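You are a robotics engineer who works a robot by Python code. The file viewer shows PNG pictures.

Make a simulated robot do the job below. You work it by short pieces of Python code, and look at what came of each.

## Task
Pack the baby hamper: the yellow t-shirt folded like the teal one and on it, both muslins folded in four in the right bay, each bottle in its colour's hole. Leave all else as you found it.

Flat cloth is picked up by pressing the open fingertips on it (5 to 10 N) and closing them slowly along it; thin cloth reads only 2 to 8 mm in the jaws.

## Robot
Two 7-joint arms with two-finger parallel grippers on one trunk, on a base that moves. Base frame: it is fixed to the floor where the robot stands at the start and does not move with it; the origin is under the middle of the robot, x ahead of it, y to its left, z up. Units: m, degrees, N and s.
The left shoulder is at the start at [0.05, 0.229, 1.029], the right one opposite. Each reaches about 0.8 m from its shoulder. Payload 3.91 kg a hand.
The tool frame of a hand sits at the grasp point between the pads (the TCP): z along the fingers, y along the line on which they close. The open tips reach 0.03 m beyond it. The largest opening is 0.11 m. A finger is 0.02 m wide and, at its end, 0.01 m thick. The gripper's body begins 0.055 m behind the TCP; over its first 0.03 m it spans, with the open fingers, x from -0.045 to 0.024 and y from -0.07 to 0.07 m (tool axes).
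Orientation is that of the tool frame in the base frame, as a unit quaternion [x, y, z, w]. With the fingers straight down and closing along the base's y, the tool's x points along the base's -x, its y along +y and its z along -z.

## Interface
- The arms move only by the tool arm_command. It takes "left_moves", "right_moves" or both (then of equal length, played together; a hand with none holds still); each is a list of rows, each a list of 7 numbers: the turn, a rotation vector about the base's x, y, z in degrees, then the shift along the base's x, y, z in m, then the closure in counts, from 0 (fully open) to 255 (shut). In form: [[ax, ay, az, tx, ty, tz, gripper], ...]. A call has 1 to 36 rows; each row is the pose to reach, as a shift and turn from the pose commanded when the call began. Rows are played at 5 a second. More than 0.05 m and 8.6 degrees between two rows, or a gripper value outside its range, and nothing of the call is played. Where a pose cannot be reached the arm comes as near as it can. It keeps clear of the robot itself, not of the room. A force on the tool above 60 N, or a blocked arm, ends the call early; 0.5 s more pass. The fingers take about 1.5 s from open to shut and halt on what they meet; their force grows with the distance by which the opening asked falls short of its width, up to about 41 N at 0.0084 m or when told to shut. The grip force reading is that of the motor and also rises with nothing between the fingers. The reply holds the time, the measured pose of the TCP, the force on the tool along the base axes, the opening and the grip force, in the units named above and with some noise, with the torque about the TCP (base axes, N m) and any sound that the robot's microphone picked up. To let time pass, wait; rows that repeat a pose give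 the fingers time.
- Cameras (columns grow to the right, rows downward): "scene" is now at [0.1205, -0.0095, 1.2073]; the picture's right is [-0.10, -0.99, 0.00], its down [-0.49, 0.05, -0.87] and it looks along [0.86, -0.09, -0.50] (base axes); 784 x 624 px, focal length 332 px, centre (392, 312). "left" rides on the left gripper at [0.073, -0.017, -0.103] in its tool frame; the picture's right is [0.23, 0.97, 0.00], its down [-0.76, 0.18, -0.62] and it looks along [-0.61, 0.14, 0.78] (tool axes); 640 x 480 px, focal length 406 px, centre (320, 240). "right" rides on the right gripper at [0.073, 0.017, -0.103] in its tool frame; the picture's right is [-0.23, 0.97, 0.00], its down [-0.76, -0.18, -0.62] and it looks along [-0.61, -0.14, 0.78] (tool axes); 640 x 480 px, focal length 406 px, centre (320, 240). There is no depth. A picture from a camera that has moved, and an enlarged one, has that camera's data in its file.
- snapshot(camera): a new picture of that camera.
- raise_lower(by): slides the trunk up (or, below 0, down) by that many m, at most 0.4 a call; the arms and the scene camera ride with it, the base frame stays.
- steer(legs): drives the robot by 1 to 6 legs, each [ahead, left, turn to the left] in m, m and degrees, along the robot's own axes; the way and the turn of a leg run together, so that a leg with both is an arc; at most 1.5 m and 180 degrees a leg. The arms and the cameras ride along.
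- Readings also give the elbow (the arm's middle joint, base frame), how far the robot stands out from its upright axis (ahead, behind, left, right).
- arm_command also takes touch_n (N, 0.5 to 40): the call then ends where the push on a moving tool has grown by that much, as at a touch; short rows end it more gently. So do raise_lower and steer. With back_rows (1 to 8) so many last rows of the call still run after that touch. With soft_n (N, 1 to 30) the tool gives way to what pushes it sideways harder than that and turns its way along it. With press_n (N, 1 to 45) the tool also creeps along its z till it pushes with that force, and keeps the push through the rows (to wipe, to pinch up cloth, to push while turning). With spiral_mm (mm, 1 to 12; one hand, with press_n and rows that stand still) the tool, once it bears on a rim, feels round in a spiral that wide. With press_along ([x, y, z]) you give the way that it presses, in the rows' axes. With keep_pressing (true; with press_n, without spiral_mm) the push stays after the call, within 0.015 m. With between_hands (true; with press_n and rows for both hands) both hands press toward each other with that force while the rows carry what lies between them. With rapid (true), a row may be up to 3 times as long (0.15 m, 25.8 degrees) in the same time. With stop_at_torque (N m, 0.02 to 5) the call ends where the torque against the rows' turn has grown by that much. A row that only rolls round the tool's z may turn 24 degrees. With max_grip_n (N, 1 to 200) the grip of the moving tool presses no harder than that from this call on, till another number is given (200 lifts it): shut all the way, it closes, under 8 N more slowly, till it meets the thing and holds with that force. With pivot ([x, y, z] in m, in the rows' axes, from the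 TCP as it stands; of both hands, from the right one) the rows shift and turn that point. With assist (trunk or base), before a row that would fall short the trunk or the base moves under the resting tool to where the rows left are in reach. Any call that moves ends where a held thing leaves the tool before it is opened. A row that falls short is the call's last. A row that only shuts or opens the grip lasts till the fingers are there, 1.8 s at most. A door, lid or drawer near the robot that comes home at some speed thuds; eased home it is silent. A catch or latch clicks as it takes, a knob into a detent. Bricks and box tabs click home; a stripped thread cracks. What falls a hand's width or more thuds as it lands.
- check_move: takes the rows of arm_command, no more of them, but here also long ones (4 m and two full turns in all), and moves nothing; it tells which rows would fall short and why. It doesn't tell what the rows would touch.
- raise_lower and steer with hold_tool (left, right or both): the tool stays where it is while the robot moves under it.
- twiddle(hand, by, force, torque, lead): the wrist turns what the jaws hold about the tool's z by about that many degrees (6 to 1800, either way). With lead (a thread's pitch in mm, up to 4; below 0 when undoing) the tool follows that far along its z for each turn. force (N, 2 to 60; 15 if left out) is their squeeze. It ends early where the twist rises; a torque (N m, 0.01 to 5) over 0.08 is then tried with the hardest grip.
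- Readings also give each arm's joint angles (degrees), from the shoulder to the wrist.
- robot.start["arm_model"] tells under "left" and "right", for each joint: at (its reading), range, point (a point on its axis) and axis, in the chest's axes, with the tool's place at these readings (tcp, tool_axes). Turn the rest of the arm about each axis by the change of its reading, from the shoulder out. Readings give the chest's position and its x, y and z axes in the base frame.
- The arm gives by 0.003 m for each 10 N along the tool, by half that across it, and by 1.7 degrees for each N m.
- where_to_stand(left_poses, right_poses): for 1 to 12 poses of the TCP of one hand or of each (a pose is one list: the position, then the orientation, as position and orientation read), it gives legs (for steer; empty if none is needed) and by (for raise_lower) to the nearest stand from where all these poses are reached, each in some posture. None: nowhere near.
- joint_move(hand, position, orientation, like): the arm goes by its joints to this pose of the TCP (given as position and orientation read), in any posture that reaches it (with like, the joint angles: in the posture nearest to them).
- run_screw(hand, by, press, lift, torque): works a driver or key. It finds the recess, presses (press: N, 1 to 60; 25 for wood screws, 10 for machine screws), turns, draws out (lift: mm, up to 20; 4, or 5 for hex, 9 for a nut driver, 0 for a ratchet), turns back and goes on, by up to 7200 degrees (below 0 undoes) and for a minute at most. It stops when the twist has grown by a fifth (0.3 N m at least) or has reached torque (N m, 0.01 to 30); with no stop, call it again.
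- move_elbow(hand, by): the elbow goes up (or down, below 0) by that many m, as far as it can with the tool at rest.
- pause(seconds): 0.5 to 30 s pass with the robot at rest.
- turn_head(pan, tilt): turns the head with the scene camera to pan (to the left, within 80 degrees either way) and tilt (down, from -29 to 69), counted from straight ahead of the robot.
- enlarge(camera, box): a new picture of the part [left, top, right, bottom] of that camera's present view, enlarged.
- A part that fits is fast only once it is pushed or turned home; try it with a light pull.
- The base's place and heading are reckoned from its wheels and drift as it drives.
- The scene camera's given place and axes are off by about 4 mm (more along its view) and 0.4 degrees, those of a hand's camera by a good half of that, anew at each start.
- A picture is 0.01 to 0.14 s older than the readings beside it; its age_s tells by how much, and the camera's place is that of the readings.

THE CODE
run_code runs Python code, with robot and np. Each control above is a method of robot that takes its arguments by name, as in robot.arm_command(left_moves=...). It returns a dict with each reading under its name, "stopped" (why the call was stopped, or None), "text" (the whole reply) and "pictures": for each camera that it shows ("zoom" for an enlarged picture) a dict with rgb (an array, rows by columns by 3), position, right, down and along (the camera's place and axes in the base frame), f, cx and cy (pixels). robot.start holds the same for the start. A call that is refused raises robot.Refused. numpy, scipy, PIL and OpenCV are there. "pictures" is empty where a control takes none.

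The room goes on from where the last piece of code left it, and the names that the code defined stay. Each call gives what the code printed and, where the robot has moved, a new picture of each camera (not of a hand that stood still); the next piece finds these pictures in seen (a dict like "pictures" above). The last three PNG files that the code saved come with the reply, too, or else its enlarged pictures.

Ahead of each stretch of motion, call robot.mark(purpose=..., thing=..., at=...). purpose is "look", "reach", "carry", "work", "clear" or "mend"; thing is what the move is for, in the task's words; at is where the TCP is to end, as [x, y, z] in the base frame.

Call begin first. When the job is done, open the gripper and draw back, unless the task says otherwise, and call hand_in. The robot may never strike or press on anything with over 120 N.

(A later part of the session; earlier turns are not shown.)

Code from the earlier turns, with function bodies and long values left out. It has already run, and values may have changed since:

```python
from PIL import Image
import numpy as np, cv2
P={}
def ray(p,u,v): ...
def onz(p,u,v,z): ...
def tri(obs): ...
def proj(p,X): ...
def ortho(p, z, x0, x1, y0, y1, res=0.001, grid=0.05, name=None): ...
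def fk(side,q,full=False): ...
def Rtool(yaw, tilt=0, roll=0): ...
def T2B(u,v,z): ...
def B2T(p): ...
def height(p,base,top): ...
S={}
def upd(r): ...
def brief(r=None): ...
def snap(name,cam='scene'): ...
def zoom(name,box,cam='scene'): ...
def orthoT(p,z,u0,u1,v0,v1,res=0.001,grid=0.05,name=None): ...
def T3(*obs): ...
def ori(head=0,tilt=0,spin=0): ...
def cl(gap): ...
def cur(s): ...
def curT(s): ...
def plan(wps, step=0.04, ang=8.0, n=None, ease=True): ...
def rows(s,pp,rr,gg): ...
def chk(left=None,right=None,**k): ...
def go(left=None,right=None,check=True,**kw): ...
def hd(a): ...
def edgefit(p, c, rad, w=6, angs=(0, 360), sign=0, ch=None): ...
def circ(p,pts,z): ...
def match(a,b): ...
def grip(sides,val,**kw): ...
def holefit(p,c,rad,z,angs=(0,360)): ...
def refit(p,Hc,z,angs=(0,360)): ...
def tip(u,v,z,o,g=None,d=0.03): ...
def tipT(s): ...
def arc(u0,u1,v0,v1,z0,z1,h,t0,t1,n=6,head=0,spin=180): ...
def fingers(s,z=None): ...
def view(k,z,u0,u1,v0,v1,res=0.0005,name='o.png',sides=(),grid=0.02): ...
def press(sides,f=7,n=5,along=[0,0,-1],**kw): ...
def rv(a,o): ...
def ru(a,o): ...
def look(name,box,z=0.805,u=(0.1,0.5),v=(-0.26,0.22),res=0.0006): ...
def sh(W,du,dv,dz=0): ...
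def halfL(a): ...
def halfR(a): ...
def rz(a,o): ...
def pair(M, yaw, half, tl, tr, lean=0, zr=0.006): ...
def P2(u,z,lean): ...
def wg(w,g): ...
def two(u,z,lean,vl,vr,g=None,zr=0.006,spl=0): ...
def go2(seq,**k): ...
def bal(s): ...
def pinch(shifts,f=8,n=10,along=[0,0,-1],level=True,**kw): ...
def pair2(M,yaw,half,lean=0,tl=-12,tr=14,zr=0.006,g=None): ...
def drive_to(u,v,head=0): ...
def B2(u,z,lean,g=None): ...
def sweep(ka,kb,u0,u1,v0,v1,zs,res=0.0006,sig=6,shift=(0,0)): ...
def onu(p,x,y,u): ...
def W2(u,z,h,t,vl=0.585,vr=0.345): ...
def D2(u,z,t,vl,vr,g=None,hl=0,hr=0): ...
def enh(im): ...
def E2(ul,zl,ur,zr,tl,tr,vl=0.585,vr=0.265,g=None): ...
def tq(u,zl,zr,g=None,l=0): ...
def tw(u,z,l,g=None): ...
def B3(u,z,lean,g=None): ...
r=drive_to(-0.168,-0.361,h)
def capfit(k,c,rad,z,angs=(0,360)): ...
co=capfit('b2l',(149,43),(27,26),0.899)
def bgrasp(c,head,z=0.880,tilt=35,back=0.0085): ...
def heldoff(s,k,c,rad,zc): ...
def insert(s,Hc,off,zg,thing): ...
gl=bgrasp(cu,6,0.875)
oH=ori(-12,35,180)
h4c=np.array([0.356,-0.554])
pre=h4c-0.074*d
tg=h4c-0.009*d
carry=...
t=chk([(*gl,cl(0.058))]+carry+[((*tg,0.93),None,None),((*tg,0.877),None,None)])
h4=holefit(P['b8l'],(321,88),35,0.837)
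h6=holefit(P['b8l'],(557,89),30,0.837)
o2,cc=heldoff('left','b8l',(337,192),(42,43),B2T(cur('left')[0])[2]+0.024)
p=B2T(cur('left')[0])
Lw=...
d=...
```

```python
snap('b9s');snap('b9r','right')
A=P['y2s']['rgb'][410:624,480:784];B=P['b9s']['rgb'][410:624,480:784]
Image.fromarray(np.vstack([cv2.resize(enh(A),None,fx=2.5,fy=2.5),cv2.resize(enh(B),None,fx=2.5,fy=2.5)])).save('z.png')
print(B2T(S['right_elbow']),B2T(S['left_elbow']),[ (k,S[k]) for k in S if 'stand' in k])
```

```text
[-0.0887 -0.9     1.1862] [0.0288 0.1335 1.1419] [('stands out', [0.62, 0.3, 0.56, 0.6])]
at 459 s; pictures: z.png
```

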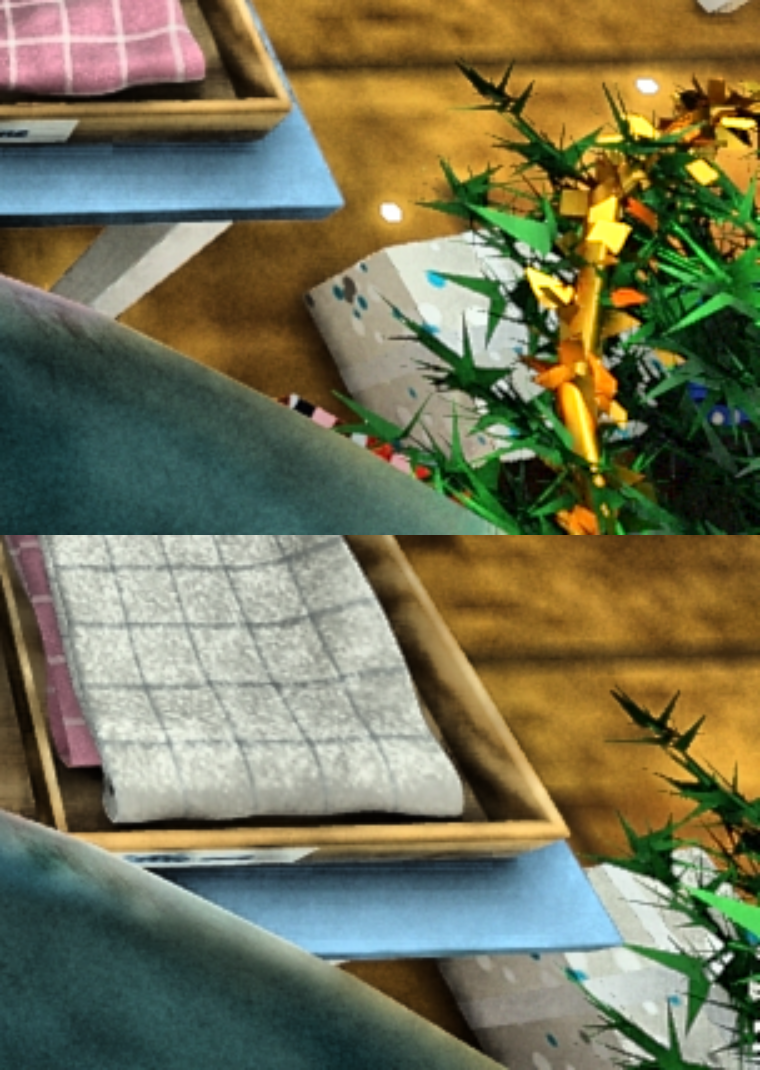

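```python
f1=lambda x,y:(480+x/2.5,410+y/2.5);f2=lambda x,y:(480+x/2.5,410+(y-535)/2.5)
for n_,a,b in [('branch',(457,61),(611,688)),('branch2',(513,62),(705,716)),('branch3',(418,204),(590,856)),('branch4',(437,273),(621,945)),('box spot',(436,279),(576,975))]:
    print(n_,T3(('y2s',*f1(*a)),('b9s',*f2(*b))))
for z in (0.75,0.7,0.65,0.6): print(z,B2T(onz(P['y2s'],*f1(175,223),z)).round(3),B2T(onz(P['y2s'],*f1(106,226),z)).round(3),B2T(onz(P['y2s'],*f1(232,221),z)).round(3))
print('leg line');
for z in (0.6,0.55,0.5,0.45): print(z,B2T(onz(P['y2s'],*f1(88,304),z)).round(3))
print('gift',B2T(onz(P['y2s'],*f1(305,297),0)).round(3),B2T(onz(P['y2s'],*f1(290,400),0.1)).round(3))
print('wheel',B2T(onz(P['y4l'],545,110,0.1)).round(3),B2T(onz(P['y4r'],85,45,0.1)).round(3),B2T(onz(P['y4l'],470,290,0.1)).round(3))
```

```text
branch (array([ 0.2616, -1.2037,  0.4591]), [0.0005, 0.0005])
branch2 (array([ 0.1863, -1.121 ,  0.6144]), [0.0022, 0.0022])
branch3 (array([ 0.1157, -1.0834,  0.4601]), [0.0012, 0.0012])
branch4 (array([ 0.0526, -1.0605,  0.4706]), [0.0009, 0.0009])
box spot (array([ 0.0417, -1.0435,  0.4572]), [0.0207, 0.0207])
0.75 [ 0.014 -0.715  0.75 ] [ 0.011 -0.669  0.75 ] [ 0.015 -0.752  0.75 ]
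0.7 [ 0.028 -0.736  0.7  ] [ 0.025 -0.687  0.7  ] [ 0.029 -0.777  0.7  ]
0.65 [ 0.042 -0.757  0.65 ] [ 0.039 -0.705  0.65 ] [ 0.044 -0.801  0.65 ]
0.6 [ 0.056 -0.779  0.6  ] [ 0.053 -0.722  0.6  ] [ 0.058 -0.826  0.6  ]
leg line
0.6 [-0.001 -0.694  0.6  ]
0.55 [ 0.009 -0.71   0.55 ]
0.5 [ 0.019 -0.725  0.5  ]
0.45 [ 0.03  -0.741  0.45 ]
gift [ 0.134 -1.186  0.   ] [ 0.006 -1.068  0.1  ]
wheel [-0.259 -0.583  0.1  ] [-0.234 -0.549  0.1  ] [-0.283 -0.133  0.1  ]
at 459 s; pictures: none, as the robot has not moved
```

```python
co2=capfit('b9l',(324,78),(25,25),0.899);print(co2,co)
assert abs(co2[2]-0.011)<0.0006
gl=bgrasp(co2,0,0.875)
robot.mark(purpose='reach',thing='orange bottle',at=T2B(*gl[0]).tolist())
go([(*gl,cl(0.058))],step=0.025)
grip(['left'],255,max_grip_n=14);brief(S)
assert 0.034<S['left_finger_gap']<0.04
robot.mark(purpose='carry',thing='orange bottle',at=T2B(0.2925,-0.682,0.95).tolist())
carry=[((gl[0][0]-0.008,gl[0][1],0.925),None,None),((0.39,-0.03,0.96),None,None),((0.29,-0.25,0.965),ori(-3,35,180),None),((0.278,-0.46,0.96),ori(-6,35,180),None)]
go(carry,step=0.045)
r=drive_to(-0.175,-0.43,-13.5);print(r['stopped'])
snap('c0l','left');brief(S)
```

```text
[0.488  0.0417 0.011 ] [0.4889 0.0411 0.0111]
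["left joints allow a turn about the tool's z of: [190.0, -160.0]"]
t 462.4 stopped None
left T [0.4794 0.0419 0.8754] F [0.2, -1.0, 2.1] gap 0.0369 gf 11.3 q [65.8, 47.4, -77.6, 60.7, -111.7, 43.5, 17.5]
right T [ 0.2704 -0.7898  1.0002] F [0.7, -0.4, 0.0] gap 0.0541 gf 0.1 q [61.1, 88.8, -64.0, 113.8, -103.2, 65.5, 28.1]
base [0.2259, -0.4008, -8.5] chest [0.226, -0.4046, 1.1897] [-0.17  -0.363  1.19 ]
["left joints allow a turn about the tool's z of: [280.0, -100.0]"]
leg [  0.002  -0.067 -14.133]
None
t 467.7 stopped None
left T [ 0.2334 -0.6387  0.9599] F [0.2, -1.1, 1.0] gap 0.0367 gf 12.0 q [71.2, 0.1, -85.9, 96.4, -143.2, 93.8, 85.3]
right T [ 0.1422 -0.9561  0.9998] F [0.6, -0.5, 0.0] gap 0.0541 gf 0.1 q [61.0, 88.9, -64.0, 113.8, -103.3, 65.4, 28.1]
base [0.2093, -0.4702, -23.3] chest [0.2095, -0.4715, 1.1901] [-0.175 -0.431  1.19 ]
at 468 s; pictures: scene, right, left
```

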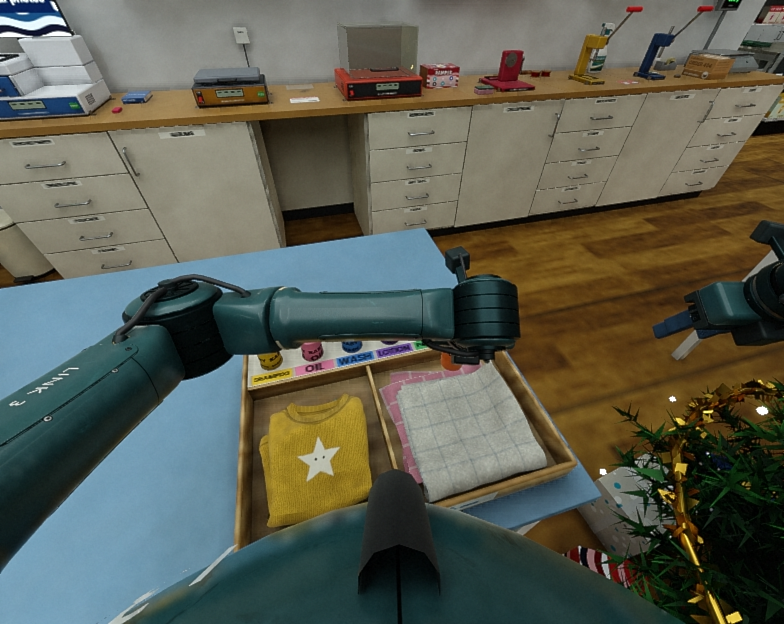

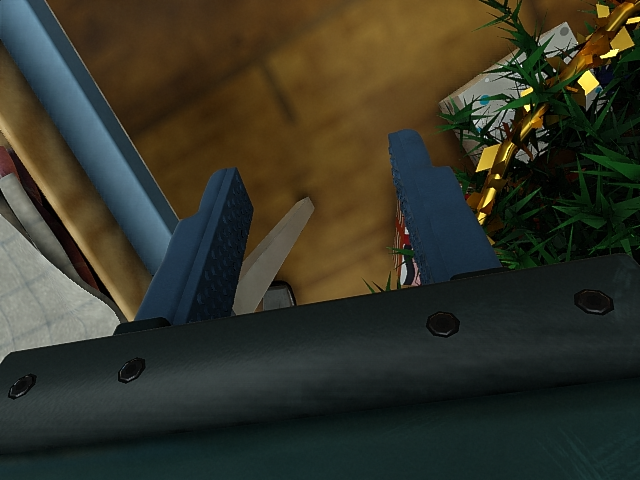

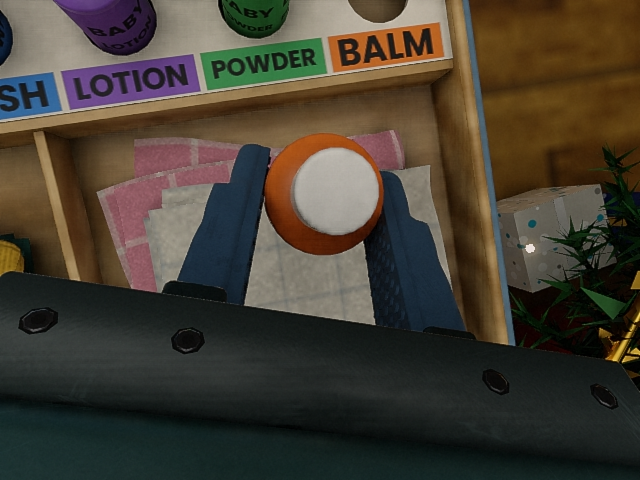

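```python
e=B2T(onz(P['c0l'],381,22,0.837))[:2]+0.0202*hd(-20)[:2];print(e)
d=hd(-20)[:2];o=ori(-20,35,180)
t=chk([((*(e-0.074*d),0.95),o,None),((*(e-0.009*d),0.93),None,None),((*(e-0.009*d),0.877),None,None)])
assert t.startswith('every')
go([((*(e-0.074*d),0.95),o,None)],step=0.03)
snap('c1l','left')
c,h6=refit(P['c1l'],e,0.837);print(c,h6)
o2,cc=heldoff('left','c1l',(337,192),(42,43),B2T(cur('left')[0])[2]+0.024);print(o2,cc)
```

```text
[ 0.3599 -0.7183]
rows 7 every row is in reach
["left joints allow a turn about the tool's z of: [270.0, -110.0]"]
[316.9116  91.5286] [ 0.3598 -0.7221  0.0222]
[ 0.0091 -0.0034] [ 0.2992 -0.6964  0.0109]
at 469 s; pictures: scene, left
```

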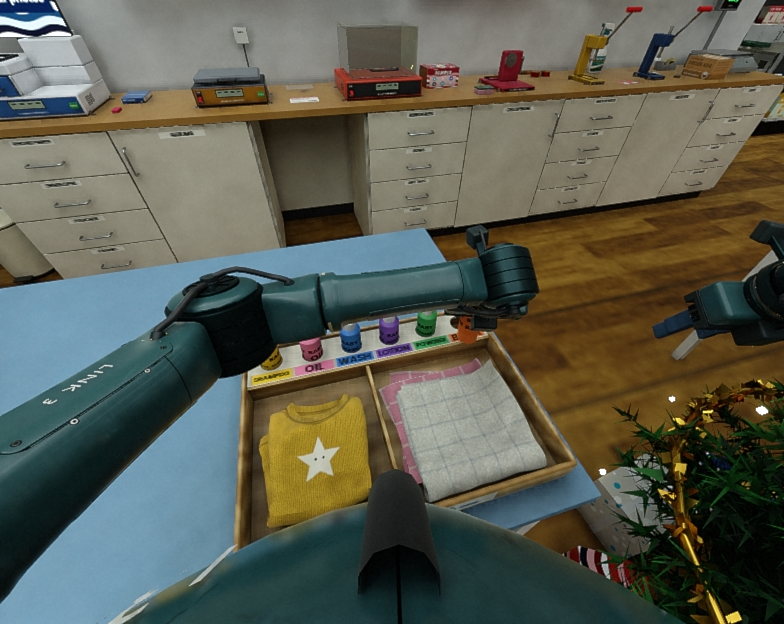

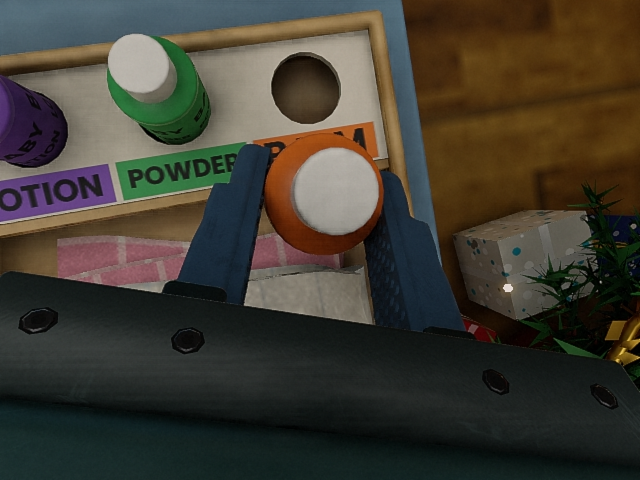

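```python
h6=holefit(P['c1l'],(306,88),35,0.837);print(h6)
c,h6=refit(P['c1l'],h6,0.837);print(c,h6)
assert abs(h6[2]-0.0202)<0.0006
dz=insert('left',h6,o2,0.875,'orange bottle')
```

```text
[ 0.3623 -0.7125  0.0202]
[306.4109  88.5085] [ 0.3623 -0.7125  0.0202]
["left joints allow a turn about the tool's z of: [250.0, -110.0]"]
err [0.0002 0.    ]
["left joints allow a turn about the tool's z of: [250.0, -110.0]", "stopped in row 11 (left hand): the force on the tool changed by as much as was asked; the commanded pose now lies on the row's line, as far along as the tool got"]
z 0.8834 rise 0.0084 stopped in row 11 (left hand): the force on the tool changed by as much as was asked; the commanded pose now lies on the row's line, as far along as the tool got
t 473.2 stopped stopped in row 11 (left hand): the force on the tool changed by as much as was asked; the commanded pose now lies on the row's line, as far along as the tool got
left T [ 0.353  -0.7101  0.8834] F [0.0, -1.0, 2.3] gap 0.0367 gf 12.7 q [68.8, -15.6, -87.1, 47.4, -143.2, 65.9, 67.0]
right T [ 0.1419 -0.9561  1.0001] F [0.4, -0.5, 0.2] gap 0.0541 gf 0.0 q [61.1, 88.8, -64.0, 113.8, -103.2, 65.5, 28.1]
base [0.2093, -0.4705, -23.4] chest [0.2093, -0.4713, 1.19] [-0.175 -0.431  1.19 ]
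at 473 s; pictures: scene, left
```

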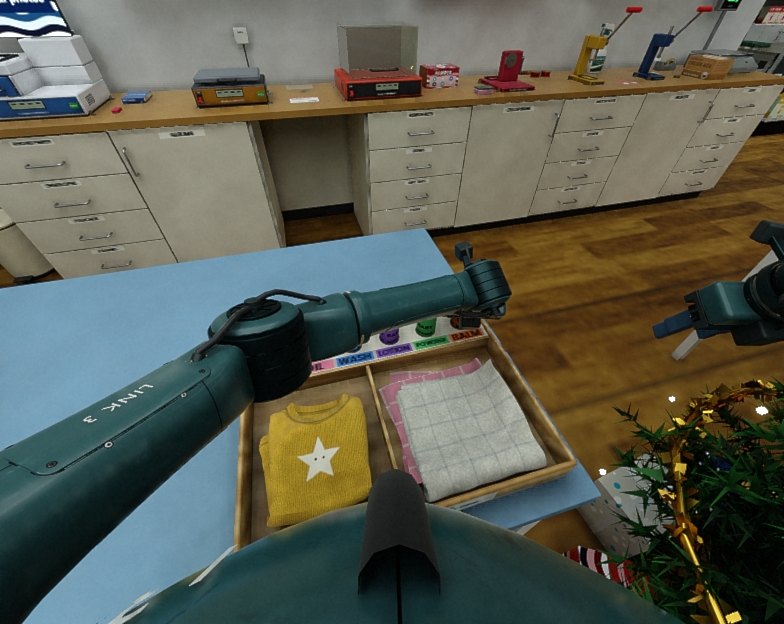

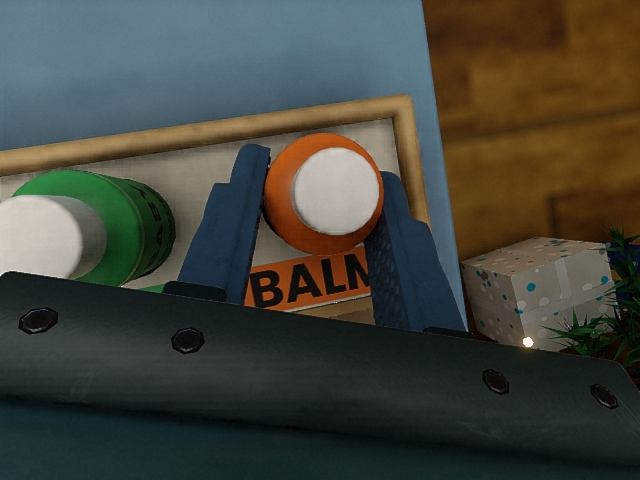

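```python
robot.mark(purpose='clear',thing='orange bottle',at=T2B(0.27,-0.17,1.03).tolist())
grip(['left'],cl(0.053))
p=B2T(cur('left')[0]);d=hd(-20)[:2]
Lw=[((*(p[:2]-0.037*d),0.95),None,None),((0.28,-0.58,0.995),None,None),((0.28,-0.16,1.03),ori(-20,30,180),cl(0.07))]
go(Lw,step=0.045)
snap('f0s');snap('f0r','right')
zoom('f0z',[225,280,590,560]);Image.fromarray(P['f0z']['rgb']).save('z.png')
zoom('f0z2',[365,335,585,510]);Image.fromarray(P['f0z2']['rgb']).save('z2.png')
zoom('f0z3',[225,370,405,545]);Image.fromarray(P['f0z3']['rgb']).save('z3.png');brief(S)
```

```text
["left joints allow a turn about the tool's z of: [200.0, -140.0]"]
t 477.8 stopped None
left T [ 0.2804 -0.1596  1.0298] F [0.1, -1.2, 1.7] gap 0.0707 gf 0.1 q [65.6, 99.5, -66.8, 133.0, -102.9, 60.5, 32.5]
right T [ 0.142  -0.9562  1.0002] F [0.5, -0.5, 0.1] gap 0.0541 gf 0.2 q [61.0, 88.8, -64.0, 113.8, -103.3, 65.4, 28.2]
base [0.2093, -0.4705, -23.4] chest [0.2094, -0.4714, 1.1904] [-0.175 -0.431  1.19 ]
at 478 s; pictures: scene, left, z.png, z2.png, z3.png
```

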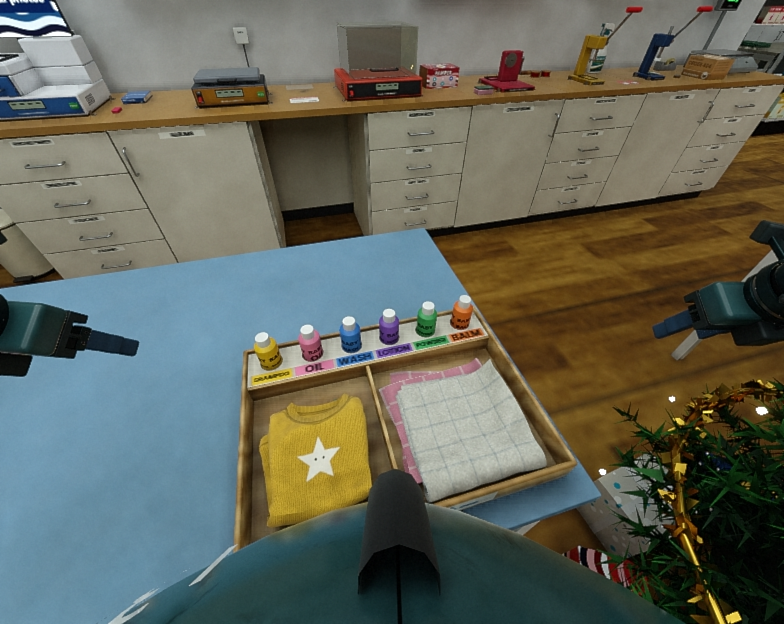

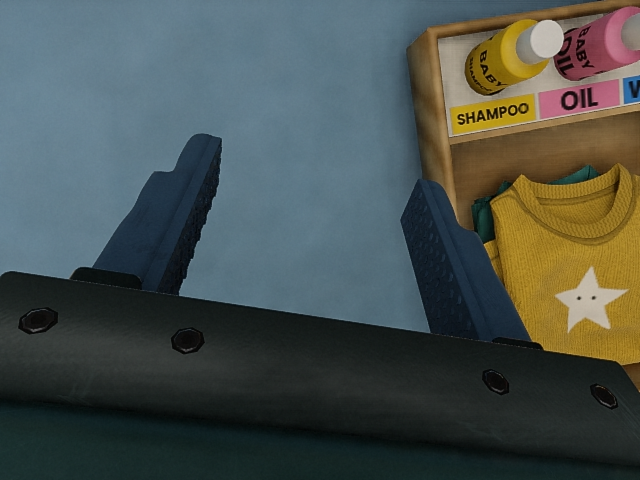

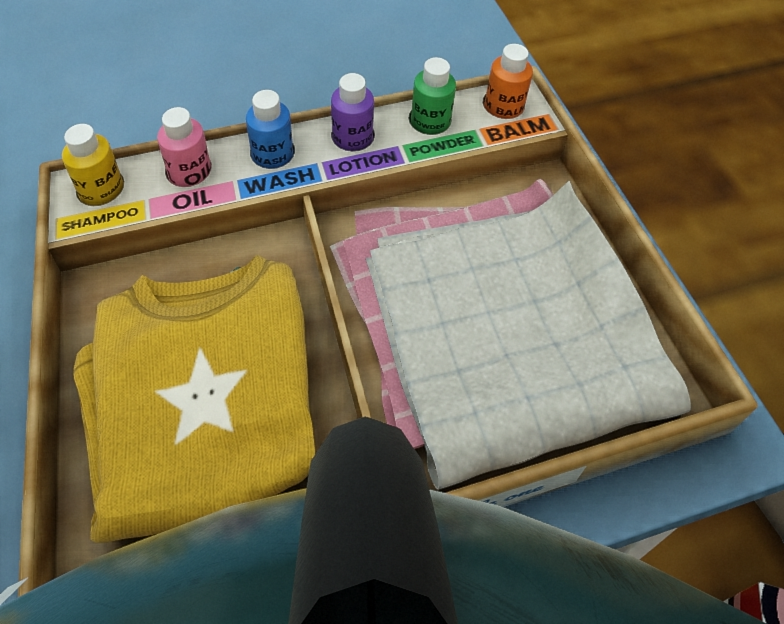

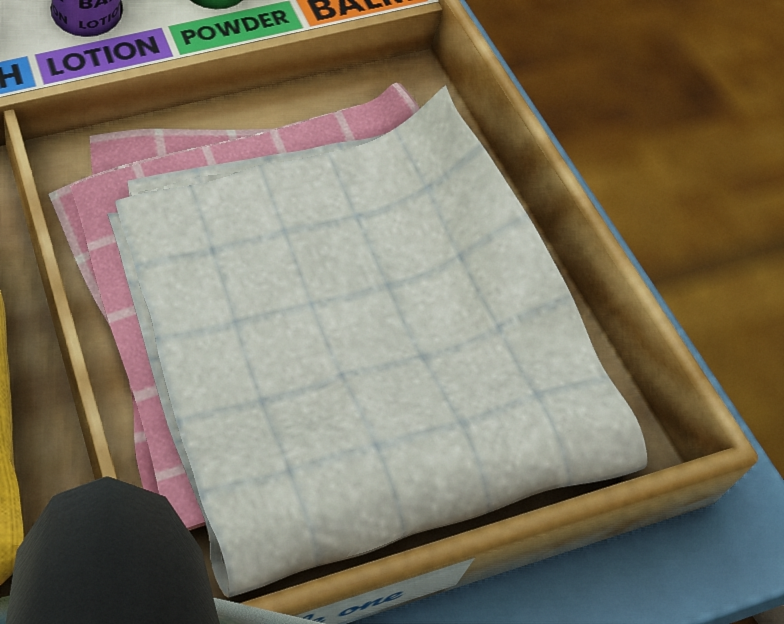

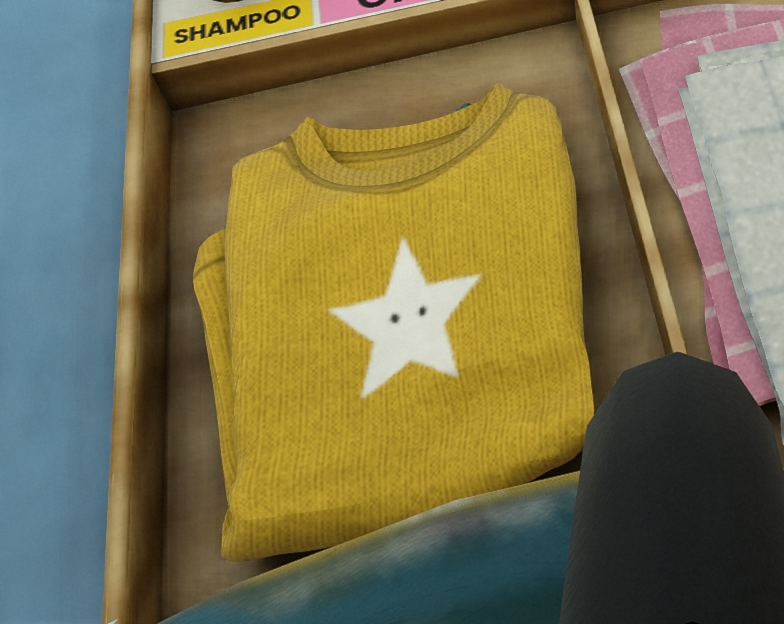

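Request:
hand_in()

```text
Handed in.
```

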